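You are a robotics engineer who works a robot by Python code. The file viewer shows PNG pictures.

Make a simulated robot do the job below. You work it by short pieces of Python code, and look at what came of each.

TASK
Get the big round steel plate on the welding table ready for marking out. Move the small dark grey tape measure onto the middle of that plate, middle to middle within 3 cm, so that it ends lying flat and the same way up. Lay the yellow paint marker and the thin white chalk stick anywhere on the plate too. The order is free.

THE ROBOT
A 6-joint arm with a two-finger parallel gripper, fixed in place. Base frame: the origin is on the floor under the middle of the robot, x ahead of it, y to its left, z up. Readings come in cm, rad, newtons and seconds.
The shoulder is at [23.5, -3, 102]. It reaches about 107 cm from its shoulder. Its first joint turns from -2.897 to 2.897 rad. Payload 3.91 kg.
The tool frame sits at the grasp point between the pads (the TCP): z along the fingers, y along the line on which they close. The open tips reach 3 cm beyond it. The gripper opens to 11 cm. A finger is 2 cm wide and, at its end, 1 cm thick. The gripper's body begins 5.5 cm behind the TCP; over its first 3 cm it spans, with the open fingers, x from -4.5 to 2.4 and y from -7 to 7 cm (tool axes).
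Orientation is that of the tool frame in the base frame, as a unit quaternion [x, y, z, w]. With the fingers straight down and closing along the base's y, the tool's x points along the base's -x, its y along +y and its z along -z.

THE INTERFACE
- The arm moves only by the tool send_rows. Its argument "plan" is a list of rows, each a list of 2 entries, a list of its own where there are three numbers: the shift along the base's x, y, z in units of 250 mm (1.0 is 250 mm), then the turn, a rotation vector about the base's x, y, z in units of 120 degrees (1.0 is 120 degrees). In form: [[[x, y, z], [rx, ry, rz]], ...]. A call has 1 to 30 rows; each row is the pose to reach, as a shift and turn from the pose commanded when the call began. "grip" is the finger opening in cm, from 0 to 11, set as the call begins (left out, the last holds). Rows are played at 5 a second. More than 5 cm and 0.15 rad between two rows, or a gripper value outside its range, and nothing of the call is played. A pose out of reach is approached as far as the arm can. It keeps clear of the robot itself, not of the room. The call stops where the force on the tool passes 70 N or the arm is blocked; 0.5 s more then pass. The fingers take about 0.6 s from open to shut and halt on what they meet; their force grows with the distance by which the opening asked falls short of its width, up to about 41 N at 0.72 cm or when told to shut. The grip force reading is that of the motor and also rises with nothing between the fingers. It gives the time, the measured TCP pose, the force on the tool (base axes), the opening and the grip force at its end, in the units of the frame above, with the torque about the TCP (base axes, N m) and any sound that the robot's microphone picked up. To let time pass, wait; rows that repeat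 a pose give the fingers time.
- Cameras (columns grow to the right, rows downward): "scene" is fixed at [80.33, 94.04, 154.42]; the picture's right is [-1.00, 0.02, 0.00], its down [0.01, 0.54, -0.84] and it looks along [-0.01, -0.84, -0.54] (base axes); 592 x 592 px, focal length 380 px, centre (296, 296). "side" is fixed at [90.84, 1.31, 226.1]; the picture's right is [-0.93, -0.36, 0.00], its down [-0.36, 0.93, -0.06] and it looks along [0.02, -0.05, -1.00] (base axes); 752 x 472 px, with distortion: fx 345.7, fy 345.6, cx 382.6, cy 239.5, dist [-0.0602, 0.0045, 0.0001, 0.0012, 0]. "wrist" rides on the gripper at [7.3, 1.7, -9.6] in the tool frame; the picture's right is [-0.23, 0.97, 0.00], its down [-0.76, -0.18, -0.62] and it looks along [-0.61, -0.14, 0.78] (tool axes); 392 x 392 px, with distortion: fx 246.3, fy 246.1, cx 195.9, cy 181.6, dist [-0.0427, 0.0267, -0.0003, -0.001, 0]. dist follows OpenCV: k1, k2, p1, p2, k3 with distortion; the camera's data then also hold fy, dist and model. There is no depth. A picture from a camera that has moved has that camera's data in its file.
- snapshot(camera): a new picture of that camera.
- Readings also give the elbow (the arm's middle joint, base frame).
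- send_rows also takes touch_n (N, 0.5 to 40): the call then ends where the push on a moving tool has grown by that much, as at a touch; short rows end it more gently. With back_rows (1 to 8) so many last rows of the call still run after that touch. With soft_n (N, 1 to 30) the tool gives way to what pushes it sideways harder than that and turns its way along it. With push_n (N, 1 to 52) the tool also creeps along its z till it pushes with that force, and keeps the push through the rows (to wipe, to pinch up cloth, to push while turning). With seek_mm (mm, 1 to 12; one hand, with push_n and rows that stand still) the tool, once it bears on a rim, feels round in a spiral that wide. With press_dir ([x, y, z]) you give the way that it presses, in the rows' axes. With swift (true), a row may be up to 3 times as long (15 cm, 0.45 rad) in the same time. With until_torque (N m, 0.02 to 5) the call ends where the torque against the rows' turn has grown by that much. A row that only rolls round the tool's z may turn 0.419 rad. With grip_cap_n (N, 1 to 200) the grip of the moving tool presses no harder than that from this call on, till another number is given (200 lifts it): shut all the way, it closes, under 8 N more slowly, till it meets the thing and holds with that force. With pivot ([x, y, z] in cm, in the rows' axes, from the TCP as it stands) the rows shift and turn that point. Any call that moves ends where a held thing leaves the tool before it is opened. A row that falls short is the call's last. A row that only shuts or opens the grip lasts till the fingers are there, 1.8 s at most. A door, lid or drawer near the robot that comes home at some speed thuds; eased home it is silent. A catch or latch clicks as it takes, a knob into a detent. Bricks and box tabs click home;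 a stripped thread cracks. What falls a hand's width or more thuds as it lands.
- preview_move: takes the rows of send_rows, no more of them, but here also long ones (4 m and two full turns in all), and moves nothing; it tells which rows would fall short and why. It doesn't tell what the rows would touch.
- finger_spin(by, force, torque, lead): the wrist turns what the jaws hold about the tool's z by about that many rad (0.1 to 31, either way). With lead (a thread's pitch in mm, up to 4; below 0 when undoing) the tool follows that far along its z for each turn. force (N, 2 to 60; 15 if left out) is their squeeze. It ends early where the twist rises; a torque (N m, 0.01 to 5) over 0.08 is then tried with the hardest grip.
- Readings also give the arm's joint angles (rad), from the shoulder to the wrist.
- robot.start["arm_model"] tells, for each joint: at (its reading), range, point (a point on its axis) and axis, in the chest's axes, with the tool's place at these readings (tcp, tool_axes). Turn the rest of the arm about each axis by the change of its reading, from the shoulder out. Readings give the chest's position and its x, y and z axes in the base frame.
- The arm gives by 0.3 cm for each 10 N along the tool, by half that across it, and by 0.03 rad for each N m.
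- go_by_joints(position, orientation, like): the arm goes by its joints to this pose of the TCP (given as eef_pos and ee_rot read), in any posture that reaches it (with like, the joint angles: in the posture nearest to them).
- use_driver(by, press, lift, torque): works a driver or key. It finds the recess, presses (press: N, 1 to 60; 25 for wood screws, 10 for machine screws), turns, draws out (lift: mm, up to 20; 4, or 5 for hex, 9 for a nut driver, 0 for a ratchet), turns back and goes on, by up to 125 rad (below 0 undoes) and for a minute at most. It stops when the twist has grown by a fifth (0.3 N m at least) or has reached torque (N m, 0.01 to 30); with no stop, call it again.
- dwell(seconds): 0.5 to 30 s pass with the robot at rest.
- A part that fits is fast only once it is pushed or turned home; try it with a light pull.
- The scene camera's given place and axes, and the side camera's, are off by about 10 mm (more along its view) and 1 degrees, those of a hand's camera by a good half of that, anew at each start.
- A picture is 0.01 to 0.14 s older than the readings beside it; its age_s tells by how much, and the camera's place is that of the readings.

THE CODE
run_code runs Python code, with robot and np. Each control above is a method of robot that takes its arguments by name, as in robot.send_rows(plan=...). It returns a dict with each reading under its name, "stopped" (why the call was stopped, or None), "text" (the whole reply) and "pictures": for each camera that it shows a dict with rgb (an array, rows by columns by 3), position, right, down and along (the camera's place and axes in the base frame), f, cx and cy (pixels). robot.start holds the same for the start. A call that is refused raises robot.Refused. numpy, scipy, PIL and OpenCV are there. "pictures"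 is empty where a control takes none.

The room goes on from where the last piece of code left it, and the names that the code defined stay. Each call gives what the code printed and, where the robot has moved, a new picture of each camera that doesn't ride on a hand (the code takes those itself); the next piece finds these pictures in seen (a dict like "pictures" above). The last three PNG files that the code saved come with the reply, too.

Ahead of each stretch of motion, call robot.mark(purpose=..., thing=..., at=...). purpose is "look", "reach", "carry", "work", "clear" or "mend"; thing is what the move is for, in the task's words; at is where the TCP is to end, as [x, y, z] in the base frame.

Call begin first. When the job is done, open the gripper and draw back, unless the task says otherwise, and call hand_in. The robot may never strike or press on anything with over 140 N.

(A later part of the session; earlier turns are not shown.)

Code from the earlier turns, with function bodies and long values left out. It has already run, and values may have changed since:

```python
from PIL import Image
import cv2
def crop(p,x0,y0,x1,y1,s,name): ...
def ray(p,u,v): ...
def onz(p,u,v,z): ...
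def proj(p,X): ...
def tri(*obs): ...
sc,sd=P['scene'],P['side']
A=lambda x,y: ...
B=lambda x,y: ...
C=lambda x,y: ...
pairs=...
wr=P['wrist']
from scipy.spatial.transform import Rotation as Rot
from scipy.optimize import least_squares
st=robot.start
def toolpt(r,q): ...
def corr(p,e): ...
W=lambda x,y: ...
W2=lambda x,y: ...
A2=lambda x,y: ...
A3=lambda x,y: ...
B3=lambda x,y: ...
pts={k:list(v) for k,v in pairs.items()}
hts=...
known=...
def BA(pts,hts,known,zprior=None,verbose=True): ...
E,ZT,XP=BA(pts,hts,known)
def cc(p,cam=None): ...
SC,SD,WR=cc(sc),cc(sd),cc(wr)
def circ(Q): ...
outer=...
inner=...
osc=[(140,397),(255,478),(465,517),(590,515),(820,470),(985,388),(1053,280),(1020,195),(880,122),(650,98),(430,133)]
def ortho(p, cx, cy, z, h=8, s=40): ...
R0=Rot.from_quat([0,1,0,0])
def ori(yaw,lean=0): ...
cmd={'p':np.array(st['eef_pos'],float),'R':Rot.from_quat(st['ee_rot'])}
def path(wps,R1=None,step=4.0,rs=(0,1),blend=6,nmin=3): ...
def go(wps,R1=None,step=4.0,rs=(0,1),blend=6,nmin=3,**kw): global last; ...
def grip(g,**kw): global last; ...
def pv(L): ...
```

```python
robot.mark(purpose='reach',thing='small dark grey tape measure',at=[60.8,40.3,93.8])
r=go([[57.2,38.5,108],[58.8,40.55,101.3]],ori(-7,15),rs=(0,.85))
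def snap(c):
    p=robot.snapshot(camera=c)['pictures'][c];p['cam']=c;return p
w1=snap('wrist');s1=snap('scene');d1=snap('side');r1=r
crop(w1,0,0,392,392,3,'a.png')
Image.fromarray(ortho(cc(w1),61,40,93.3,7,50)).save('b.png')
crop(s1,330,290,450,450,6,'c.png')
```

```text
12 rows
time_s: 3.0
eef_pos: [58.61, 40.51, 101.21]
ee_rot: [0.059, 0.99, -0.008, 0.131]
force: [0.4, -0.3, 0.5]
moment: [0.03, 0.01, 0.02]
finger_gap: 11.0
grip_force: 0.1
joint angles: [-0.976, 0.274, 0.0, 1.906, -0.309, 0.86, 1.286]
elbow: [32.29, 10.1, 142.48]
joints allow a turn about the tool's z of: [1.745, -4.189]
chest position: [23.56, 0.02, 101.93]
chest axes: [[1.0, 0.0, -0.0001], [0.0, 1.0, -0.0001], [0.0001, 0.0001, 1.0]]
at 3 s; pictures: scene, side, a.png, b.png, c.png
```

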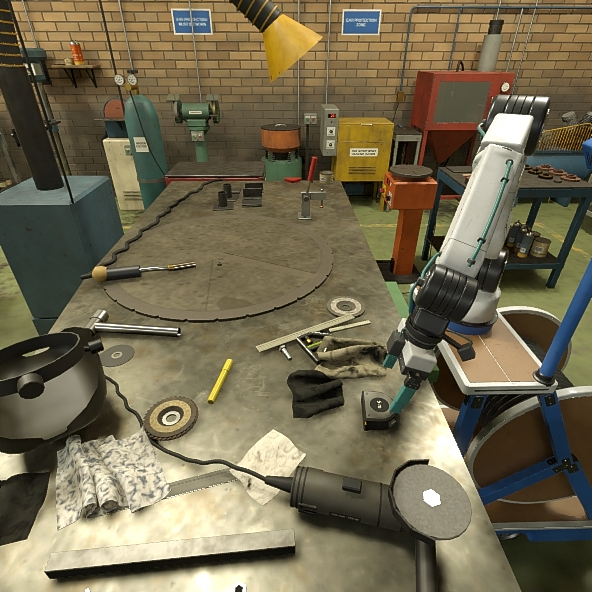

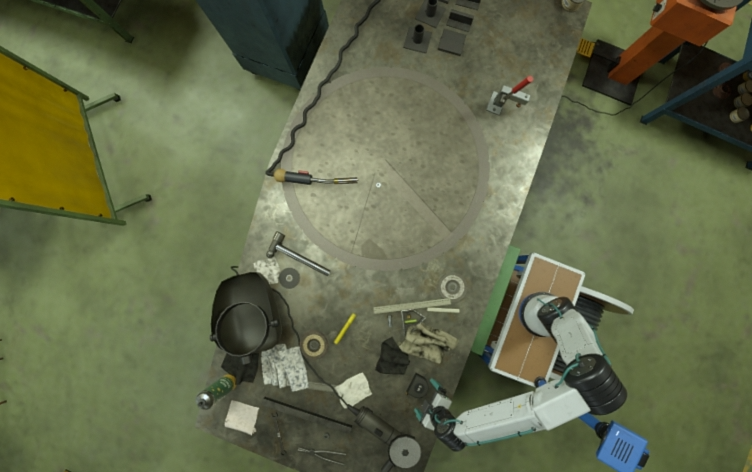

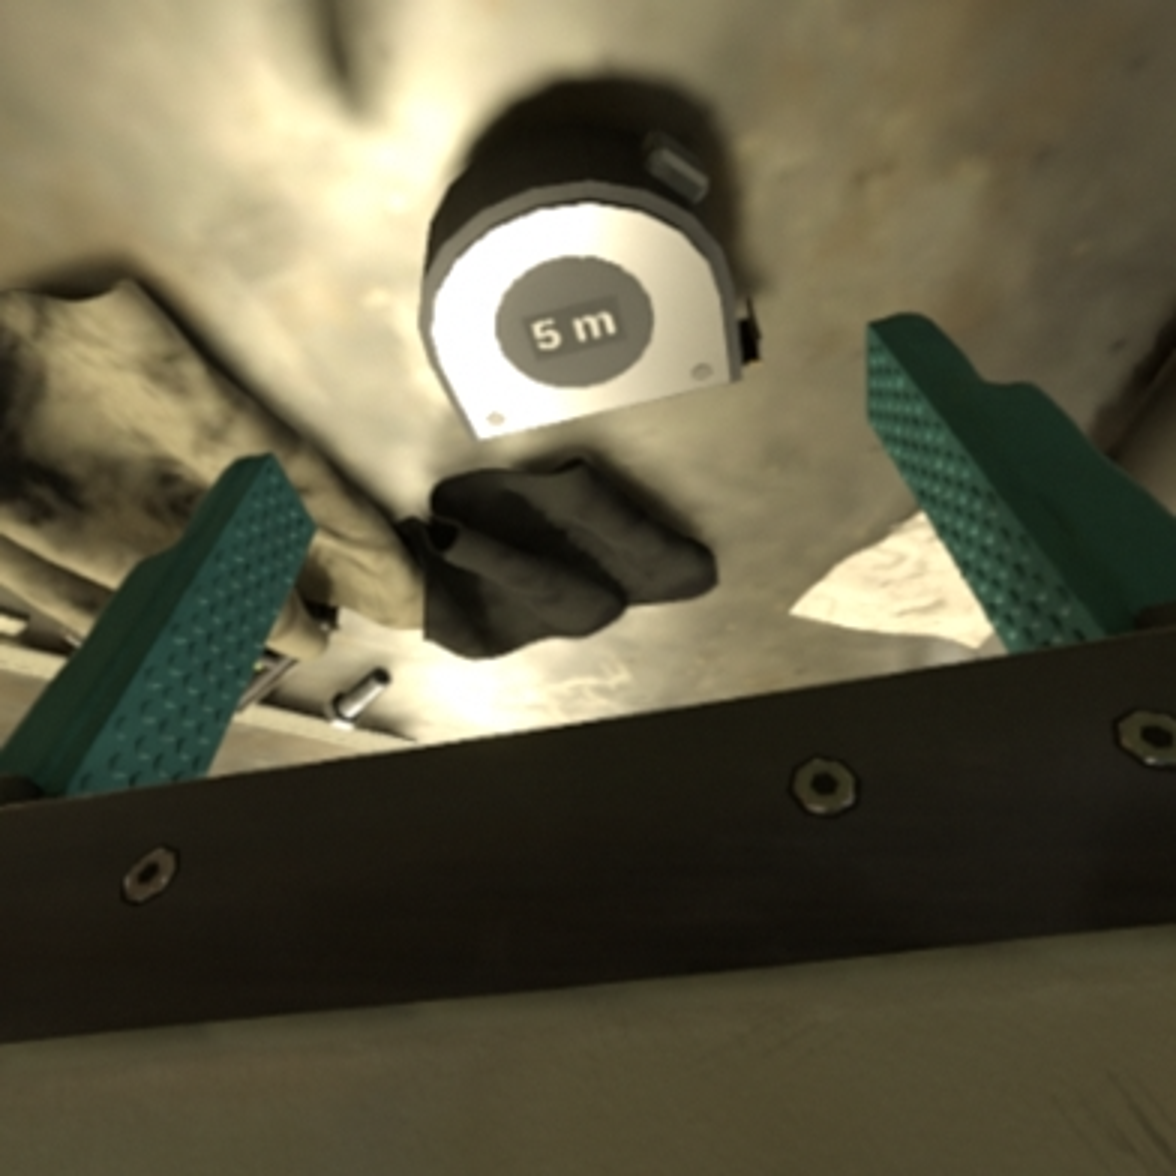

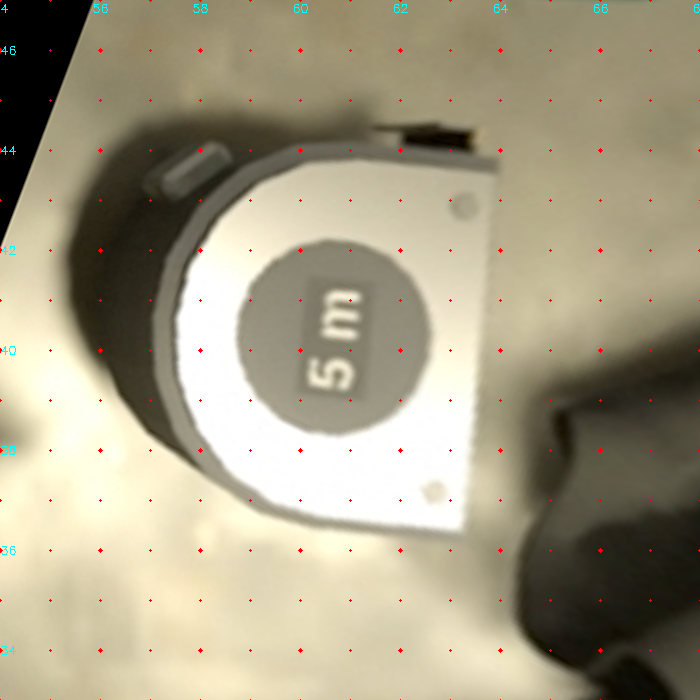

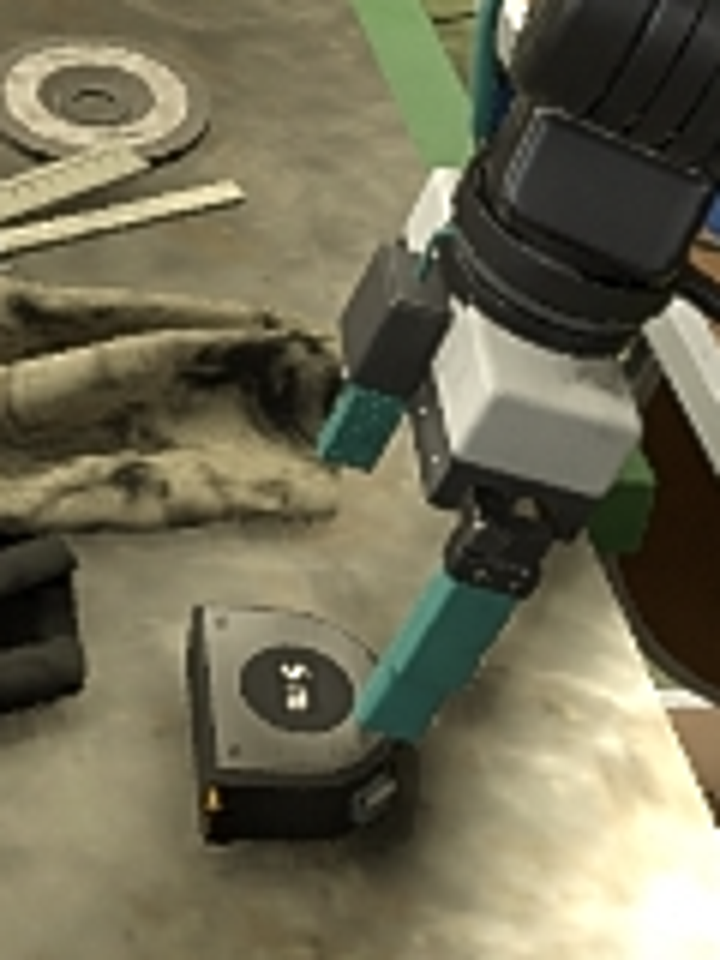

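```python
W1=lambda x,y:(w1,x/3-.5,y/3-.5)
S1=lambda x,y:(s1,330+x/6-.5,290+y/6-.5)
pts['tape label'].append(W1(574,327));pts['paper'].append(W1(789,612))
pts['screw1']=[W1(702,371),S1(235,750),W(1182,254)]
pts['screw2']=[W1(495,418),S1(221,622)]
pts['chalkL'].append(W1(25,624))
known+=[(toolpt(r1,[0,-5.5,3]),S1(344,465),1.),(toolpt(r1,[0,6.5,3]),S1(388,735),1.),
 (toolpt(r1,[0,5.5,3]),W1(868,370),2.),(toolpt(r1,[0,-5.5,3]),W1(295,490),2.)]
E,ZT,XP=BA(pts,hts,known)
zt=XP['screw1'][2]
print([onz(cc(w1),*W1(*q)[1:],zt) for q in ((478,440),(731,381),(574,327))])
```

```text
tape label [60.98 40.24 93.04] [ 0.48  0.08 -0.51  0.07 -0.26  0.49 -0.06 -0.05]
tape corner [63.46 35.77 92.26] [-0.76  0.11  1.57  0.5 ]
chalkL [68.28 11.41 90.41] [ 0.23  0.64  0.05 -0.67  0.85  0.27 -0.42  0.54 -0.37]
chalkR [56.4   7.61 90.49] [-0.4  -0.6  -0.35  0.1   0.13 -1.13  0.05]
rulerL [87.52 19.37 90.82] [ 0.06 -0.   -0.09 -0.02]
rulerR [61.03  5.45 91.11] [-0.76 -0.47 -0.02  0.65 -0.23 -0.92]
disc [62.2  -0.19 90.47] [ 0.24  0.67 -0.17 -0.09 -0.43  0.36  0.63]
markT [94.14 23.35 90.86] [-0.37  0.14  0.67  0.    0.26]
markB [96.75 36.52 90.94] [-0.12  0.21  0.34 -0.21  0.53]
brass [74.25 16.61 91.09] [ 0.46  0.23 -0.12 -0.61  0.34  0.49]
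paper [83.02 43.44 90.  ] [ 0.08 -0.25 -0.11 -0.03  0.3  -0.01 -0.62]
washer [103.78 -27.14  91.34] [ 0.25 -0.01 -0.28 -0.06]
l1 [106.79 -31.09  90.77] [-0.34 -0.03  0.36  0.09 -0.06]
l2 [103.78   1.47  90.72] [ 0.62 -0.15 -0.96 -0.06 -0.22]
l3 [ 70.11 -20.15  90.95] [ 0.94  0.27 -0.89 -0.55  0.56]
l4 [104.4  -37.99  90.61] [-1.57 -0.4   1.47  0.46 -0.58]
torch [112.04 -26.09  91.79] [-0.26  0.01  0.29  0.05]
ball [141.08 -16.48  93.65] [ 0.52  0.03 -0.71 -0.03]
ham [109.06  12.21  91.31] [ 0.02 -0.   -0.03 -0.  ]
screw1 [63.6  42.92 93.04] [ 0.03 -0.14 -0.   -0.06 -0.02  0.23]
screw2 [63.01 37.12 93.01] [ 0.17 -0.26 -0.14 -0.36]
known scene [ 0.39 -0.25]
known scene [ 0.4 -0. ]
known side [0.36 0.92]
known scene [0.1  0.31]
known scene [-0.09 -0.05]
known wrist [-0.71  0.22]
known wrist [ 0.94 -0.02]
table 89.98316691017732 0.22373580282998842
[[ 0.36  0.15 -0.28  0.29  0.65  0.2 ]
 [ 0.16 -0.18 -0.02  0.66 -0.    0.04]
 [ 0.55  0.06  0.43 -0.32 -0.06  0.21]]
sd first pt [0.12 0.11 0.17]
[array([63.59, 36.29, 93.04]), array([64.27, 43.57, 93.04]), array([60.98, 40.24, 93.04])]
at 3 s; pictures: none, as the robot has not moved
```

```python
r=go([[61.0,40.25,93.85]],ori(-5.6,15),step=2.5)
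if not r['stopped']:
    r=grip(0,grip_cap_n=30)
rg=r
w2=snap('wrist');crop(w2,0,0,392,392,2,'a.png')
```

```text
6 rows
time_s: 4.4
eef_pos: [60.89, 40.02, 93.81]
ee_rot: [0.049, 0.99, -0.006, 0.129]
force: [0.1, 0.2, -0.3]
moment: [-0.01, 0.01, -0.04]
finger_gap: 11.0
grip_force: 0.0
joint angles: [-0.934, 0.389, 0.0, 1.941, -0.347, 0.707, 1.285]
elbow: [35.3, 13.12, 140.17]
joints allow a turn about the tool's z of: [1.745, -4.189]
chest position: [23.56, 0.02, 101.93]
chest axes: [[1.0, 0.0, -0.0001], [0.0, 1.0, -0.0001], [0.0001, 0.0001, 1.0]]
time_s: 6.8
eef_pos: [60.87, 40.05, 93.77]
ee_rot: [0.049, 0.99, -0.006, 0.129]
force: [-0.2, -0.3, -0.1]
mean force: [0.07, -0.03, 0.05]
moment: [0.01, 0.0, 0.0]
finger_gap: 7.94
grip_force: 24.8
joint angles: [-0.935, 0.389, 0.0, 1.941, -0.347, 0.705, 1.286]
elbow: [35.3, 13.12, 140.17]
joints allow a turn about the tool's z of: [1.745, -4.189]
chest position: [23.56, 0.02, 101.93]
chest axes: [[1.0, 0.0, -0.0001], [0.0, 1.0, -0.0001], [0.0001, 0.0001, 1.0]]
at 7 s; pictures: scene, side, a.png
```

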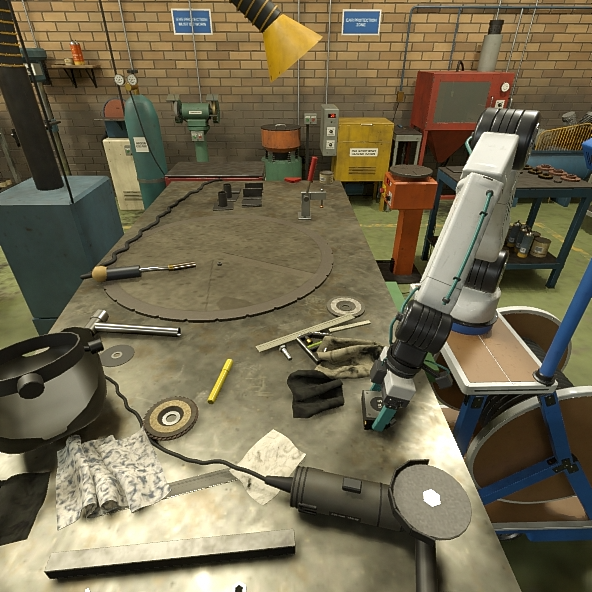

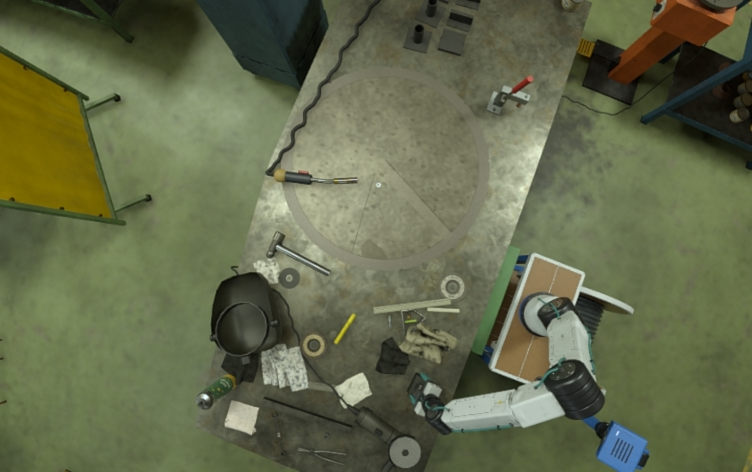

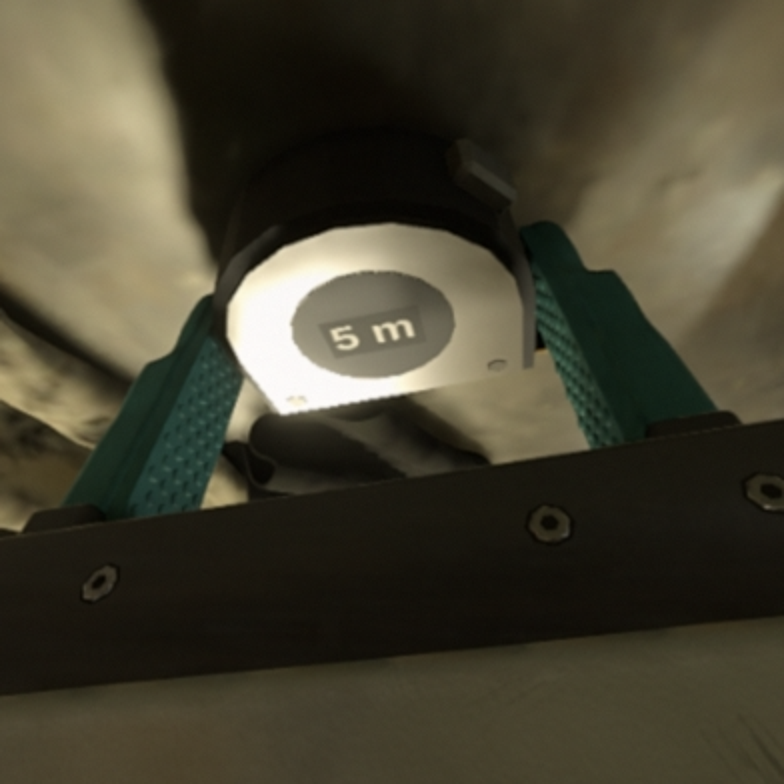

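```python
SC,SD,WR=cc(sc),cc(sd),cc(wr)
print([onz(cc(w2),q[0]/2-.5,q[1]/2-.5,93.04) for q in ((296,401),(497,364),(373,333))])
cs=[circ([onz(SD,*C(*q)[1:],90.8) for q in L])[0] for L in (outer,inner)];print(cs)
PC=np.mean(cs,0)[:2]
robot.mark(purpose='carry',thing='small dark grey tape measure',at=[PC[0],PC[1],94.6])
r=go([[61.2,40.0,105],[PC[0]-4,PC[1]+7,105],[PC[0]-.3,PC[1]+.2,98.5]],ori(-22,15),rs=(.1,.9),blend=7,step=4.6)
w3=snap('wrist');s3=snap('scene');d3=snap('side');r3=r
crop(w3,0,0,392,392,2,'a.png');crop(s3,180,190,280,280,9,'b.png');crop(d3,340,125,440,215,9,'c.png')
```

```text
[array([62.98, 37.19, 93.04]), array([63.52, 43.  , 93.04]), array([60.98, 40.31, 93.04])]
[array([103.93, -35.74,  41.88]), array([103.87, -35.84,  37.51])]
24 rows
time_s: 8.6
eef_pos: [66.26, 30.85, 105.17]
ee_rot: [0.066, 0.989, -0.009, 0.131]
force: [-0.5, -0.9, -0.2]
moment: [0.0, -0.02, 0.04]
finger_gap: 5.37
grip_force: 0.1
joint angles: [-0.747, 0.185, 0.0, 1.927, -0.265, 0.88, 1.037]
elbow: [32.21, 5.07, 143.82]
joints allow a turn about the tool's z of: [1.92, -4.014]
chest position: [23.56, 0.02, 101.93]
chest axes: [[1.0, 0.0, -0.0001], [0.0, 1.0, -0.0001], [0.0001, 0.0001, 1.0]]
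stopped in row 6: the held thing left the tool; the commanded pose is now the measured one
at 9 s; pictures: scene, side, a.png, b.png, c.png
```

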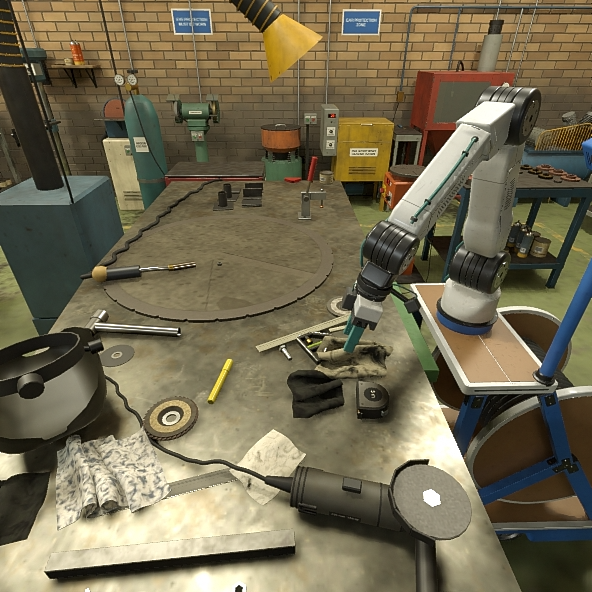

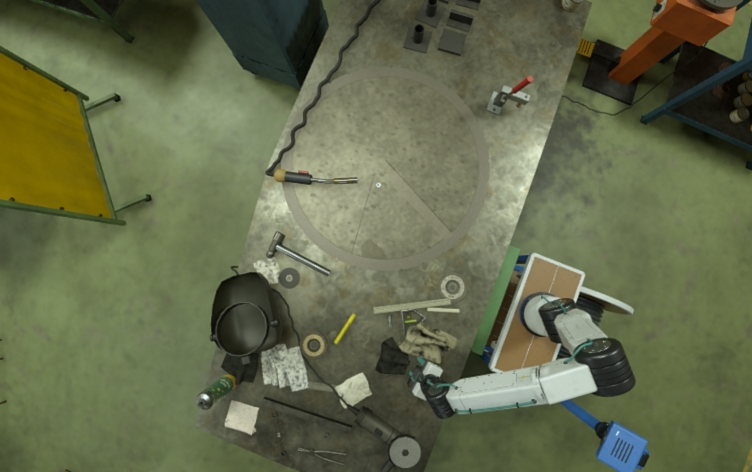

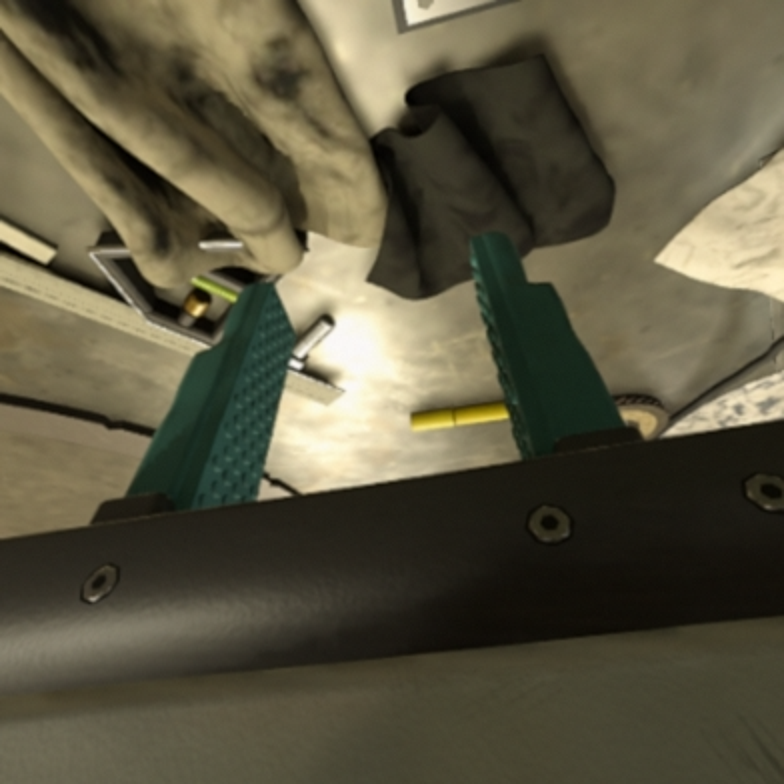

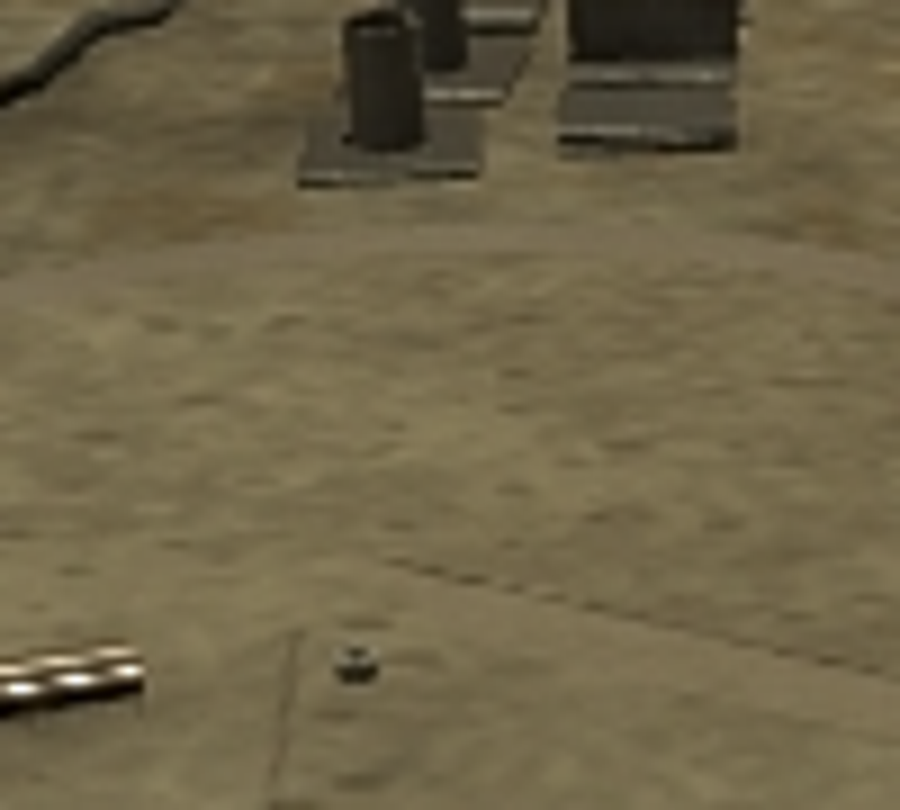

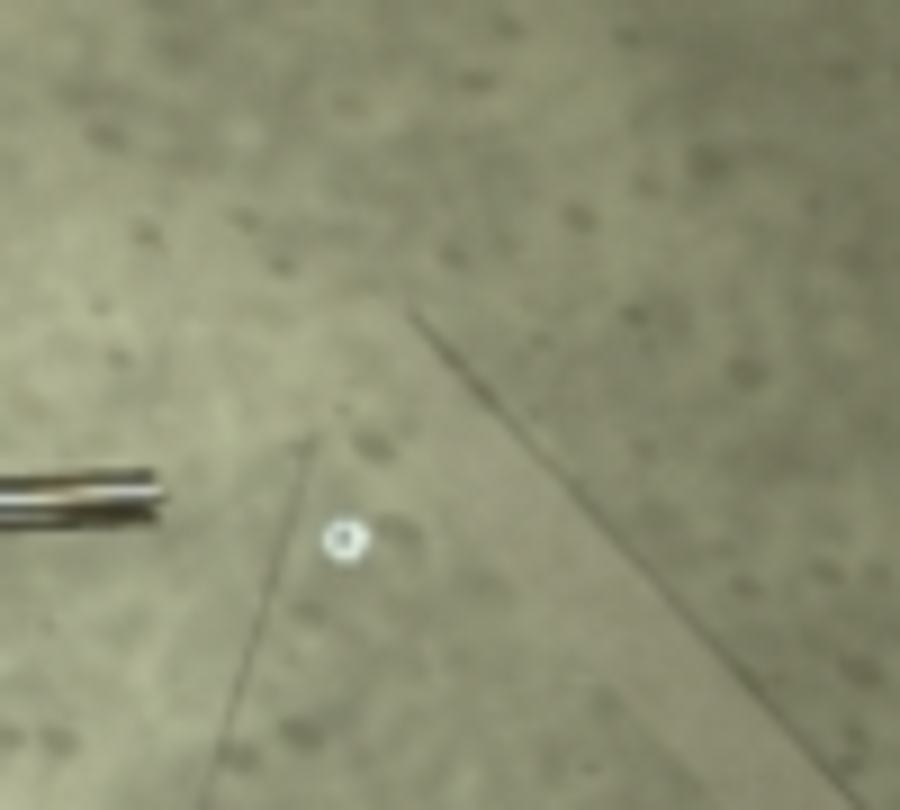

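```python
cmd['R']=Rot.from_quat(last['ee_rot'])
def go(wps,R1=None,step=4.0,rs=(0,1),blend=6,nmin=3,**kw):
    global last
    plan,p,R1=path(wps,R1,step,rs,blend,nmin)
    last=r=robot.send_rows(plan=plan,**kw)
    cmd['p']=np.array(r['eef_pos'],float) if r['stopped'] else p
    cmd['R']=Rot.from_quat(r['ee_rot']) if r['stopped'] else R1
    print(len(plan),'rows');print(r['text']);return r
def gam(p,g=.5):
    q=dict(p);q['rgb']=(255*(p['rgb']/255.)**g).astype(np.uint8);return q
crop(gam(w2),70,40,320,230,5,'a.png')
crop(gam(w1),125,15,270,160,7,'b.png')
Image.fromarray(np.hstack([ortho(gam(cc(sc),.8),62,39,93.04,8,40),ortho(gam(cc(s3),.8),62,39,93.04,8,40)])).save('c.png')
for q in ([1,3.97,3],[-1,3.97,3],[1,-3.97,3],[-1,-3.97,3],[1,3.97,.5],[-1,3.97,1],[1,-3.97,.5],[-1,-3.97,1]):
    print(q,(proj(cc(w2),toolpt(rg,q))[0]+.5-[70,40])*5)
print([onz(cc(w3),q[0]/2-.5,q[1]/2-.5,93.04) for q in ((426,3),(406,26),(500,1))])
```

```text
[1, 3.97, 3] [909.64 371.74]
[-1, 3.97, 3] [926.07 533.36]
[1, -3.97, 3] [206.25 525.16]
[-1, -3.97, 3] [277.19 662.63]
[1, 3.97, 0.5] [960.7  488.02]
[-1, 3.97, 1] [963.48 634.86]
[1, -3.97, 0.5] [138.18 655.71]
[-1, -3.97, 1] [237.39 770.58]
[array([63.95, 34.42, 93.04]), array([64.34, 33.57, 93.04]), array([64.81, 36.77, 93.04])]
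at 9 s; pictures: a.png, b.png, c.png
```

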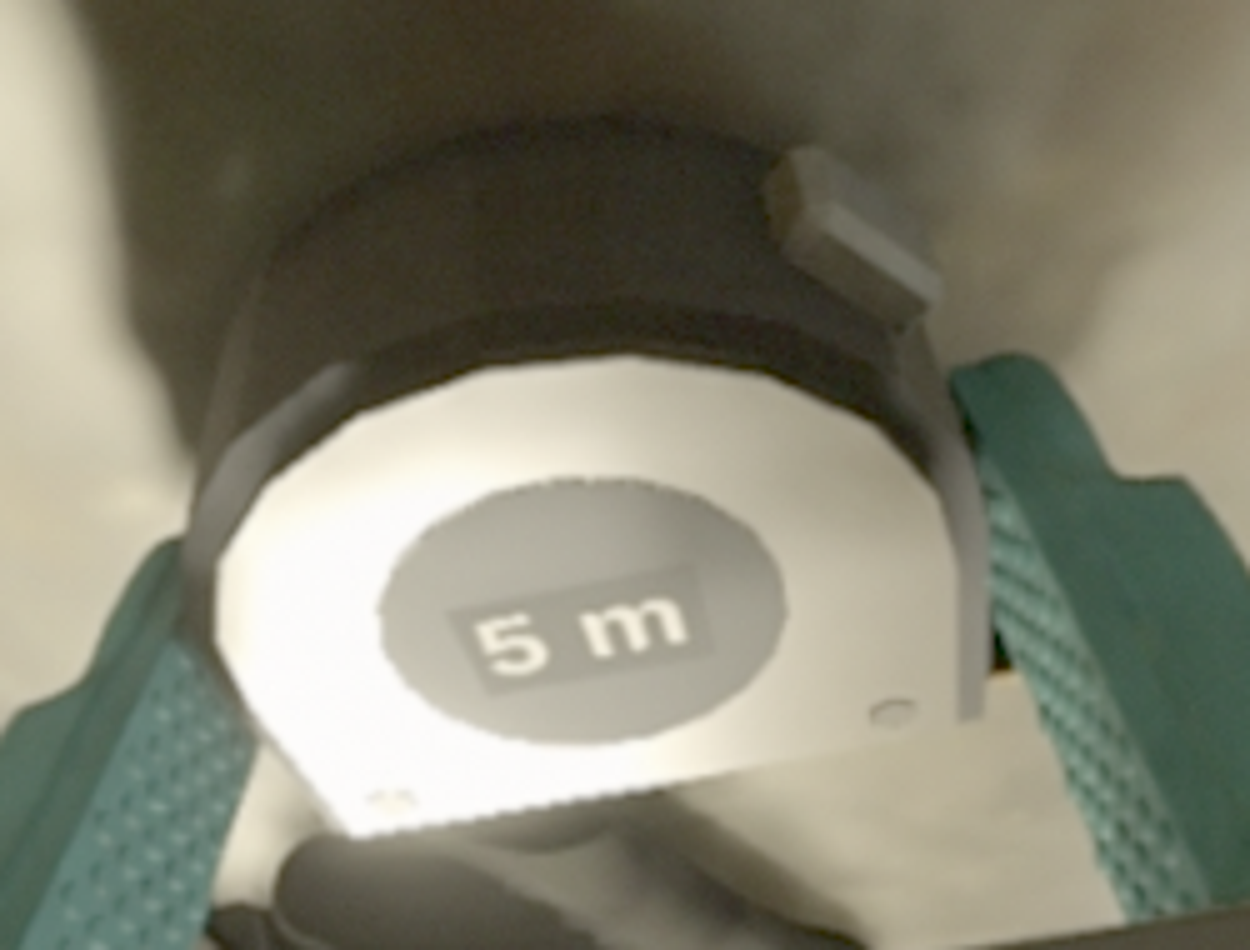

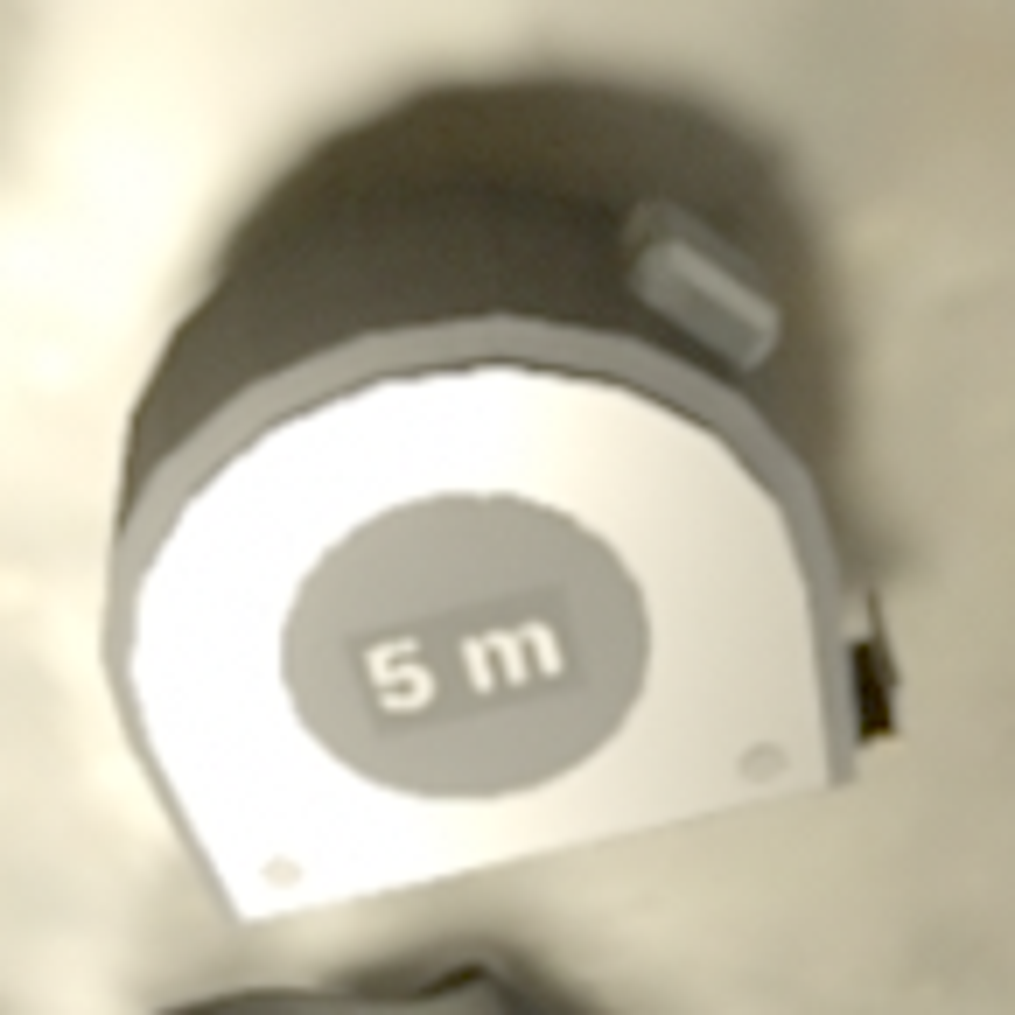

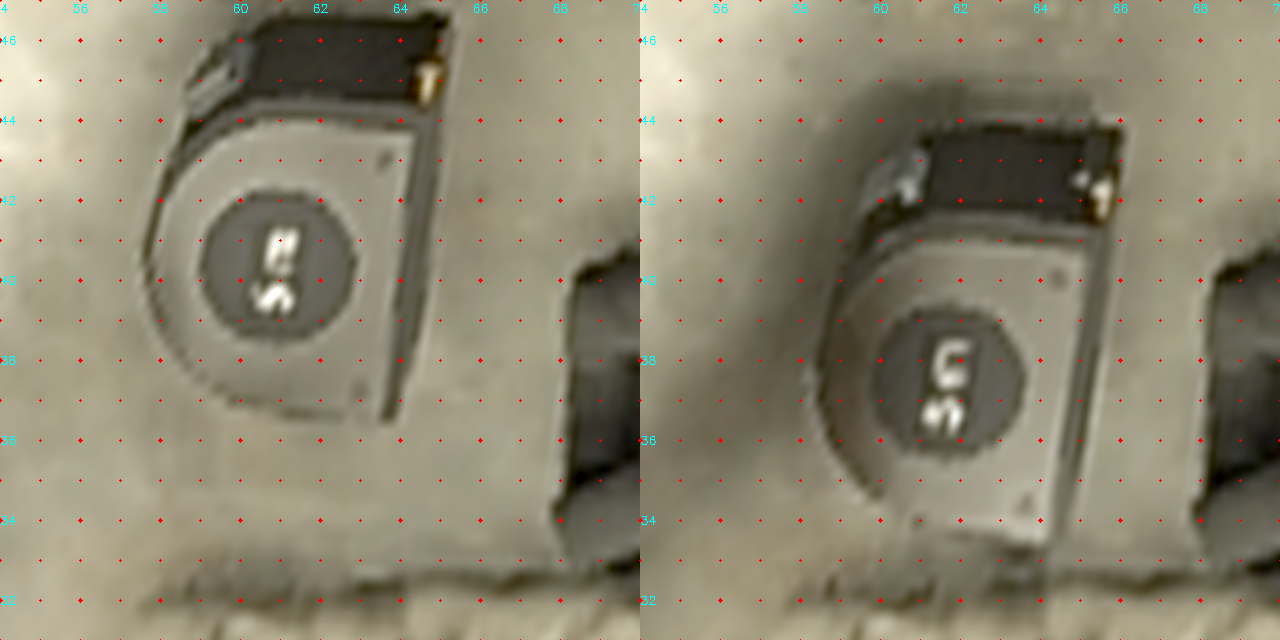

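```python
robot.mark(purpose='mend',thing='small dark grey tape measure',at=[61.7,37.45,93.5])
r=go([[60.0,37.7,101.5],[61.7,37.45,93.5]],ori(-8.5,15),step=2.5,blend=3.5,rs=(0,.6),grip=10.4,grip_cap_n=200)
w4=snap('wrist');crop(gam(w4,.7),0,0,392,392,2,'a.png')
Image.fromarray(ortho(cc(w4),62,37.5,93.04,7,50)).save('b.png')
```

```text
10 rows
time_s: 11.3
eef_pos: [61.77, 37.51, 93.52]
ee_rot: [0.075, 0.989, -0.013, 0.129]
force: [-0.1, -0.4, 0.0]
moment: [0.01, 0.01, -0.04]
finger_gap: 10.36
grip_force: 0.0
joint angles: [-0.899, 0.372, 0.0, 1.979, -0.363, 0.695, 1.323]
elbow: [35.71, 12.21, 140.61]
joints allow a turn about the tool's z of: [1.571, -4.189]
chest position: [23.56, 0.02, 101.93]
chest axes: [[1.0, 0.0, -0.0001], [0.0, 1.0, -0.0001], [0.0001, 0.0001, 1.0]]
at 11 s; pictures: scene, side, a.png, b.png
```

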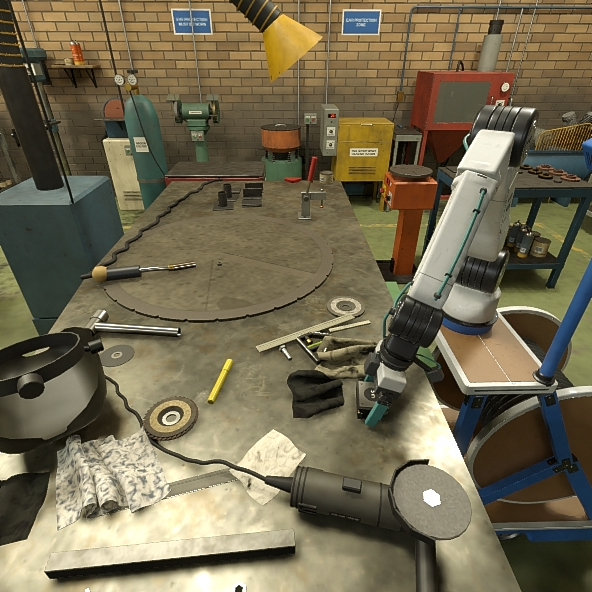

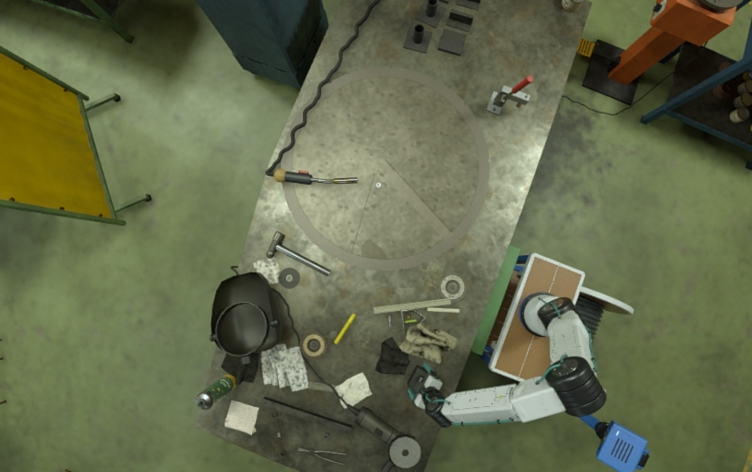

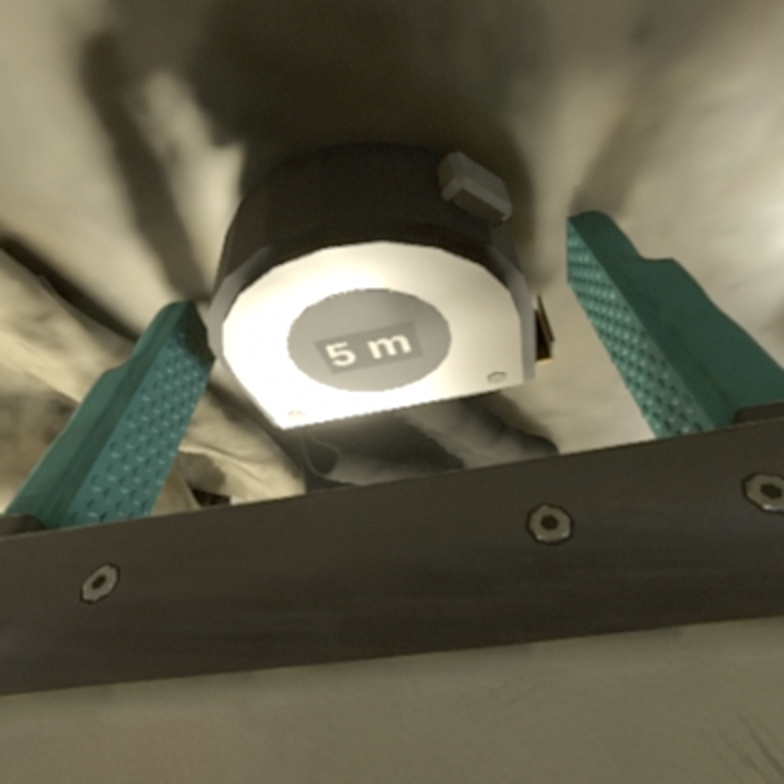

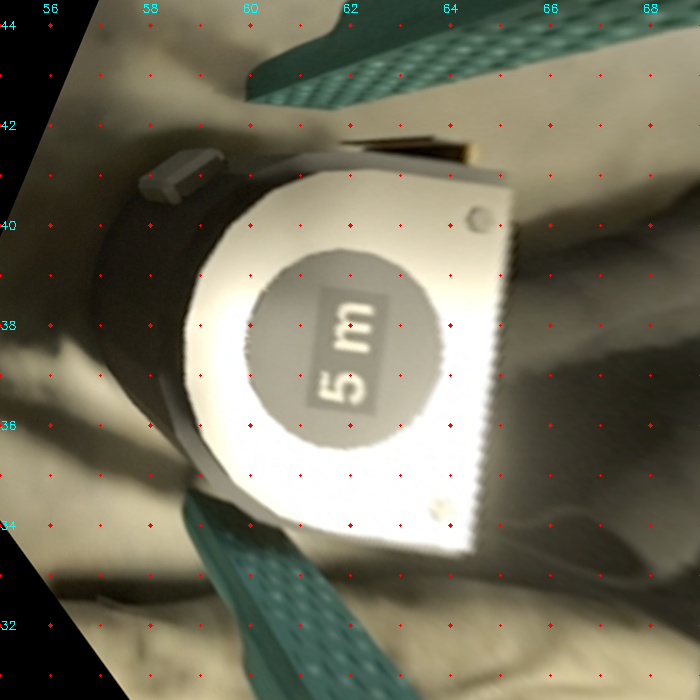

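```python
rg=grip(0)
w5=snap('wrist')
robot.mark(purpose='carry',thing='small dark grey tape measure',at=[PC[0],PC[1],94.3])
r=go([[61.7,37.45,95.5]],step=.8)
w6=snap('wrist')
Image.fromarray(np.hstack([gam(w,.7)['rgb'][40:240,70:320] for w in (w5,w6)])).resize((1500,600),Image.BICUBIC).save('a.png')
```

```text
time_s: 12.5
eef_pos: [61.79, 37.52, 93.5]
ee_rot: [0.075, 0.989, -0.013, 0.13]
force: [-1.5, 1.0, 0.9]
mean force: [-0.12, 0.01, 0.19]
moment: [0.16, -0.13, 0.06]
finger_gap: 7.95
grip_force: 41.3
joint angles: [-0.899, 0.374, 0.0, 1.977, -0.365, 0.696, 1.323]
elbow: [35.54, 12.46, 140.24]
joints allow a turn about the tool's z of: [1.571, -4.189]
chest position: [23.56, 0.02, 101.93]
chest axes: [[1.0, 0.0, -0.0001], [0.0, 1.0, -0.0001], [0.0001, 0.0001, 1.0]]
4 rows
time_s: 13.6
eef_pos: [61.69, 37.54, 95.47]
ee_rot: [0.075, 0.989, -0.013, 0.129]
force: [0.3, -0.2, -1.9]
moment: [0.02, 0.01, -0.01]
finger_gap: 7.95
grip_force: 41.1
joint angles: [-0.901, 0.342, 0.0, 1.967, -0.347, 0.737, 1.302]
elbow: [35.07, 11.18, 141.33]
joints allow a turn about the tool's z of: [1.571, -4.189]
chest position: [23.57, 0.02, 101.93]
chest axes: [[1.0, 0.0, -0.0002], [0.0, 1.0, -0.0001], [0.0002, 0.0001, 1.0]]
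at 14 s; pictures: scene, side, a.png
```

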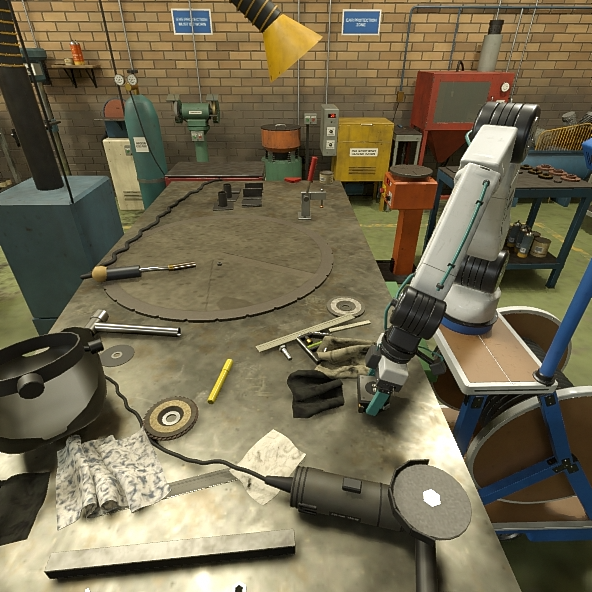

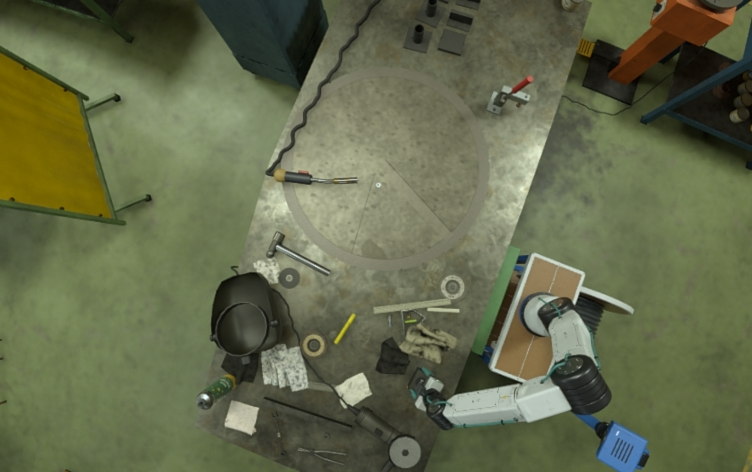

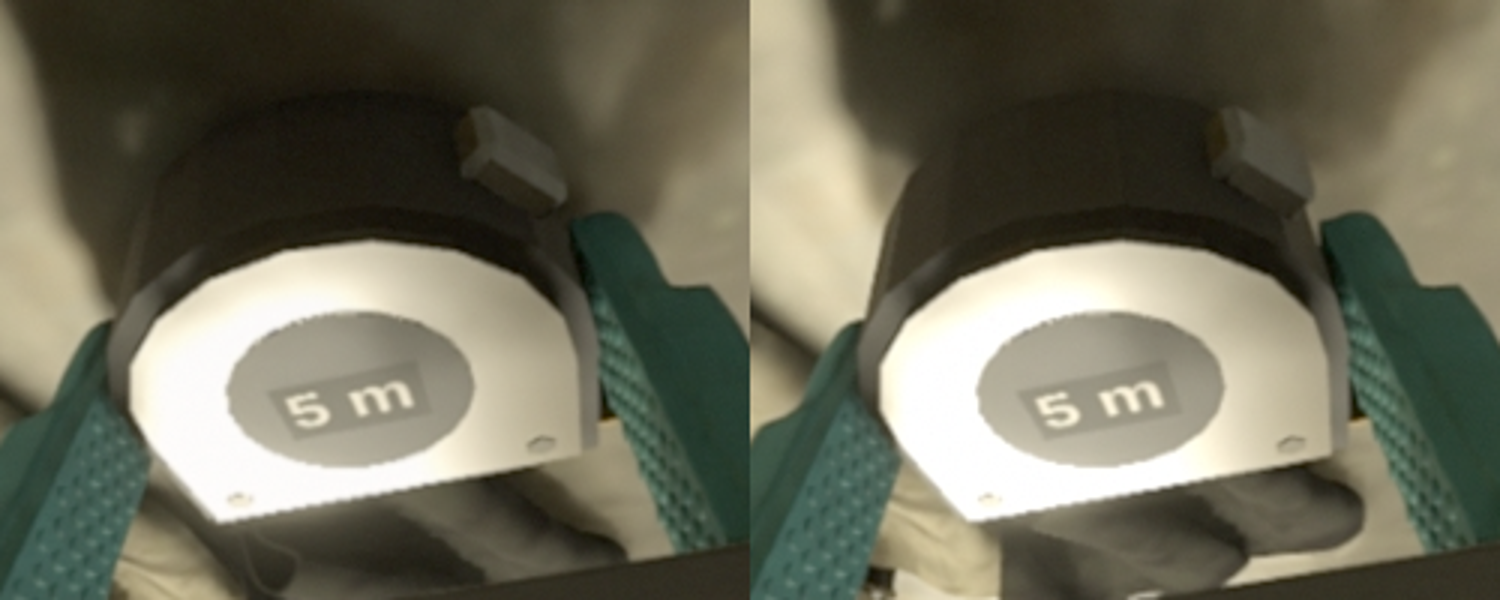

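```python
r=go([[61.8,37.3,102],[PC[0]-4,PC[1]+7,100.5],[PC[0]-.2,PC[1]+.1,96.8]],ori(-22,15),rs=(.1,.9),blend=5,step=3.6)
w7=snap('wrist');s7=snap('scene');d7=snap('side');r7=r
crop(gam(w7,.8),0,0,392,392,2,'a.png');crop(s7,180,190,280,280,9,'b.png');crop(d7,340,125,440,215,9,'c.png')
```

```text
28 rows
time_s: 19.6
eef_pos: [103.7, -35.74, 96.63]
ee_rot: [0.189, 0.973, -0.025, 0.13]
force: [0.0, -0.2, -2.8]
moment: [0.03, -0.01, 0.01]
finger_gap: 7.95
grip_force: 41.4
joint angles: [0.387, 1.0, 0.0, 0.791, 0.0, 1.087, -0.002]
elbow: [58.9, -17.46, 121.8]
joints allow a turn about the tool's z of: [2.967, -2.967]
chest position: [23.57, -0.0, 101.93]
chest axes: [[1.0, 0.0, -0.0003], [0.0, 1.0, 0.0001], [0.0003, -0.0001, 1.0]]
at 20 s; pictures: scene, side, a.png, b.png, c.png
```

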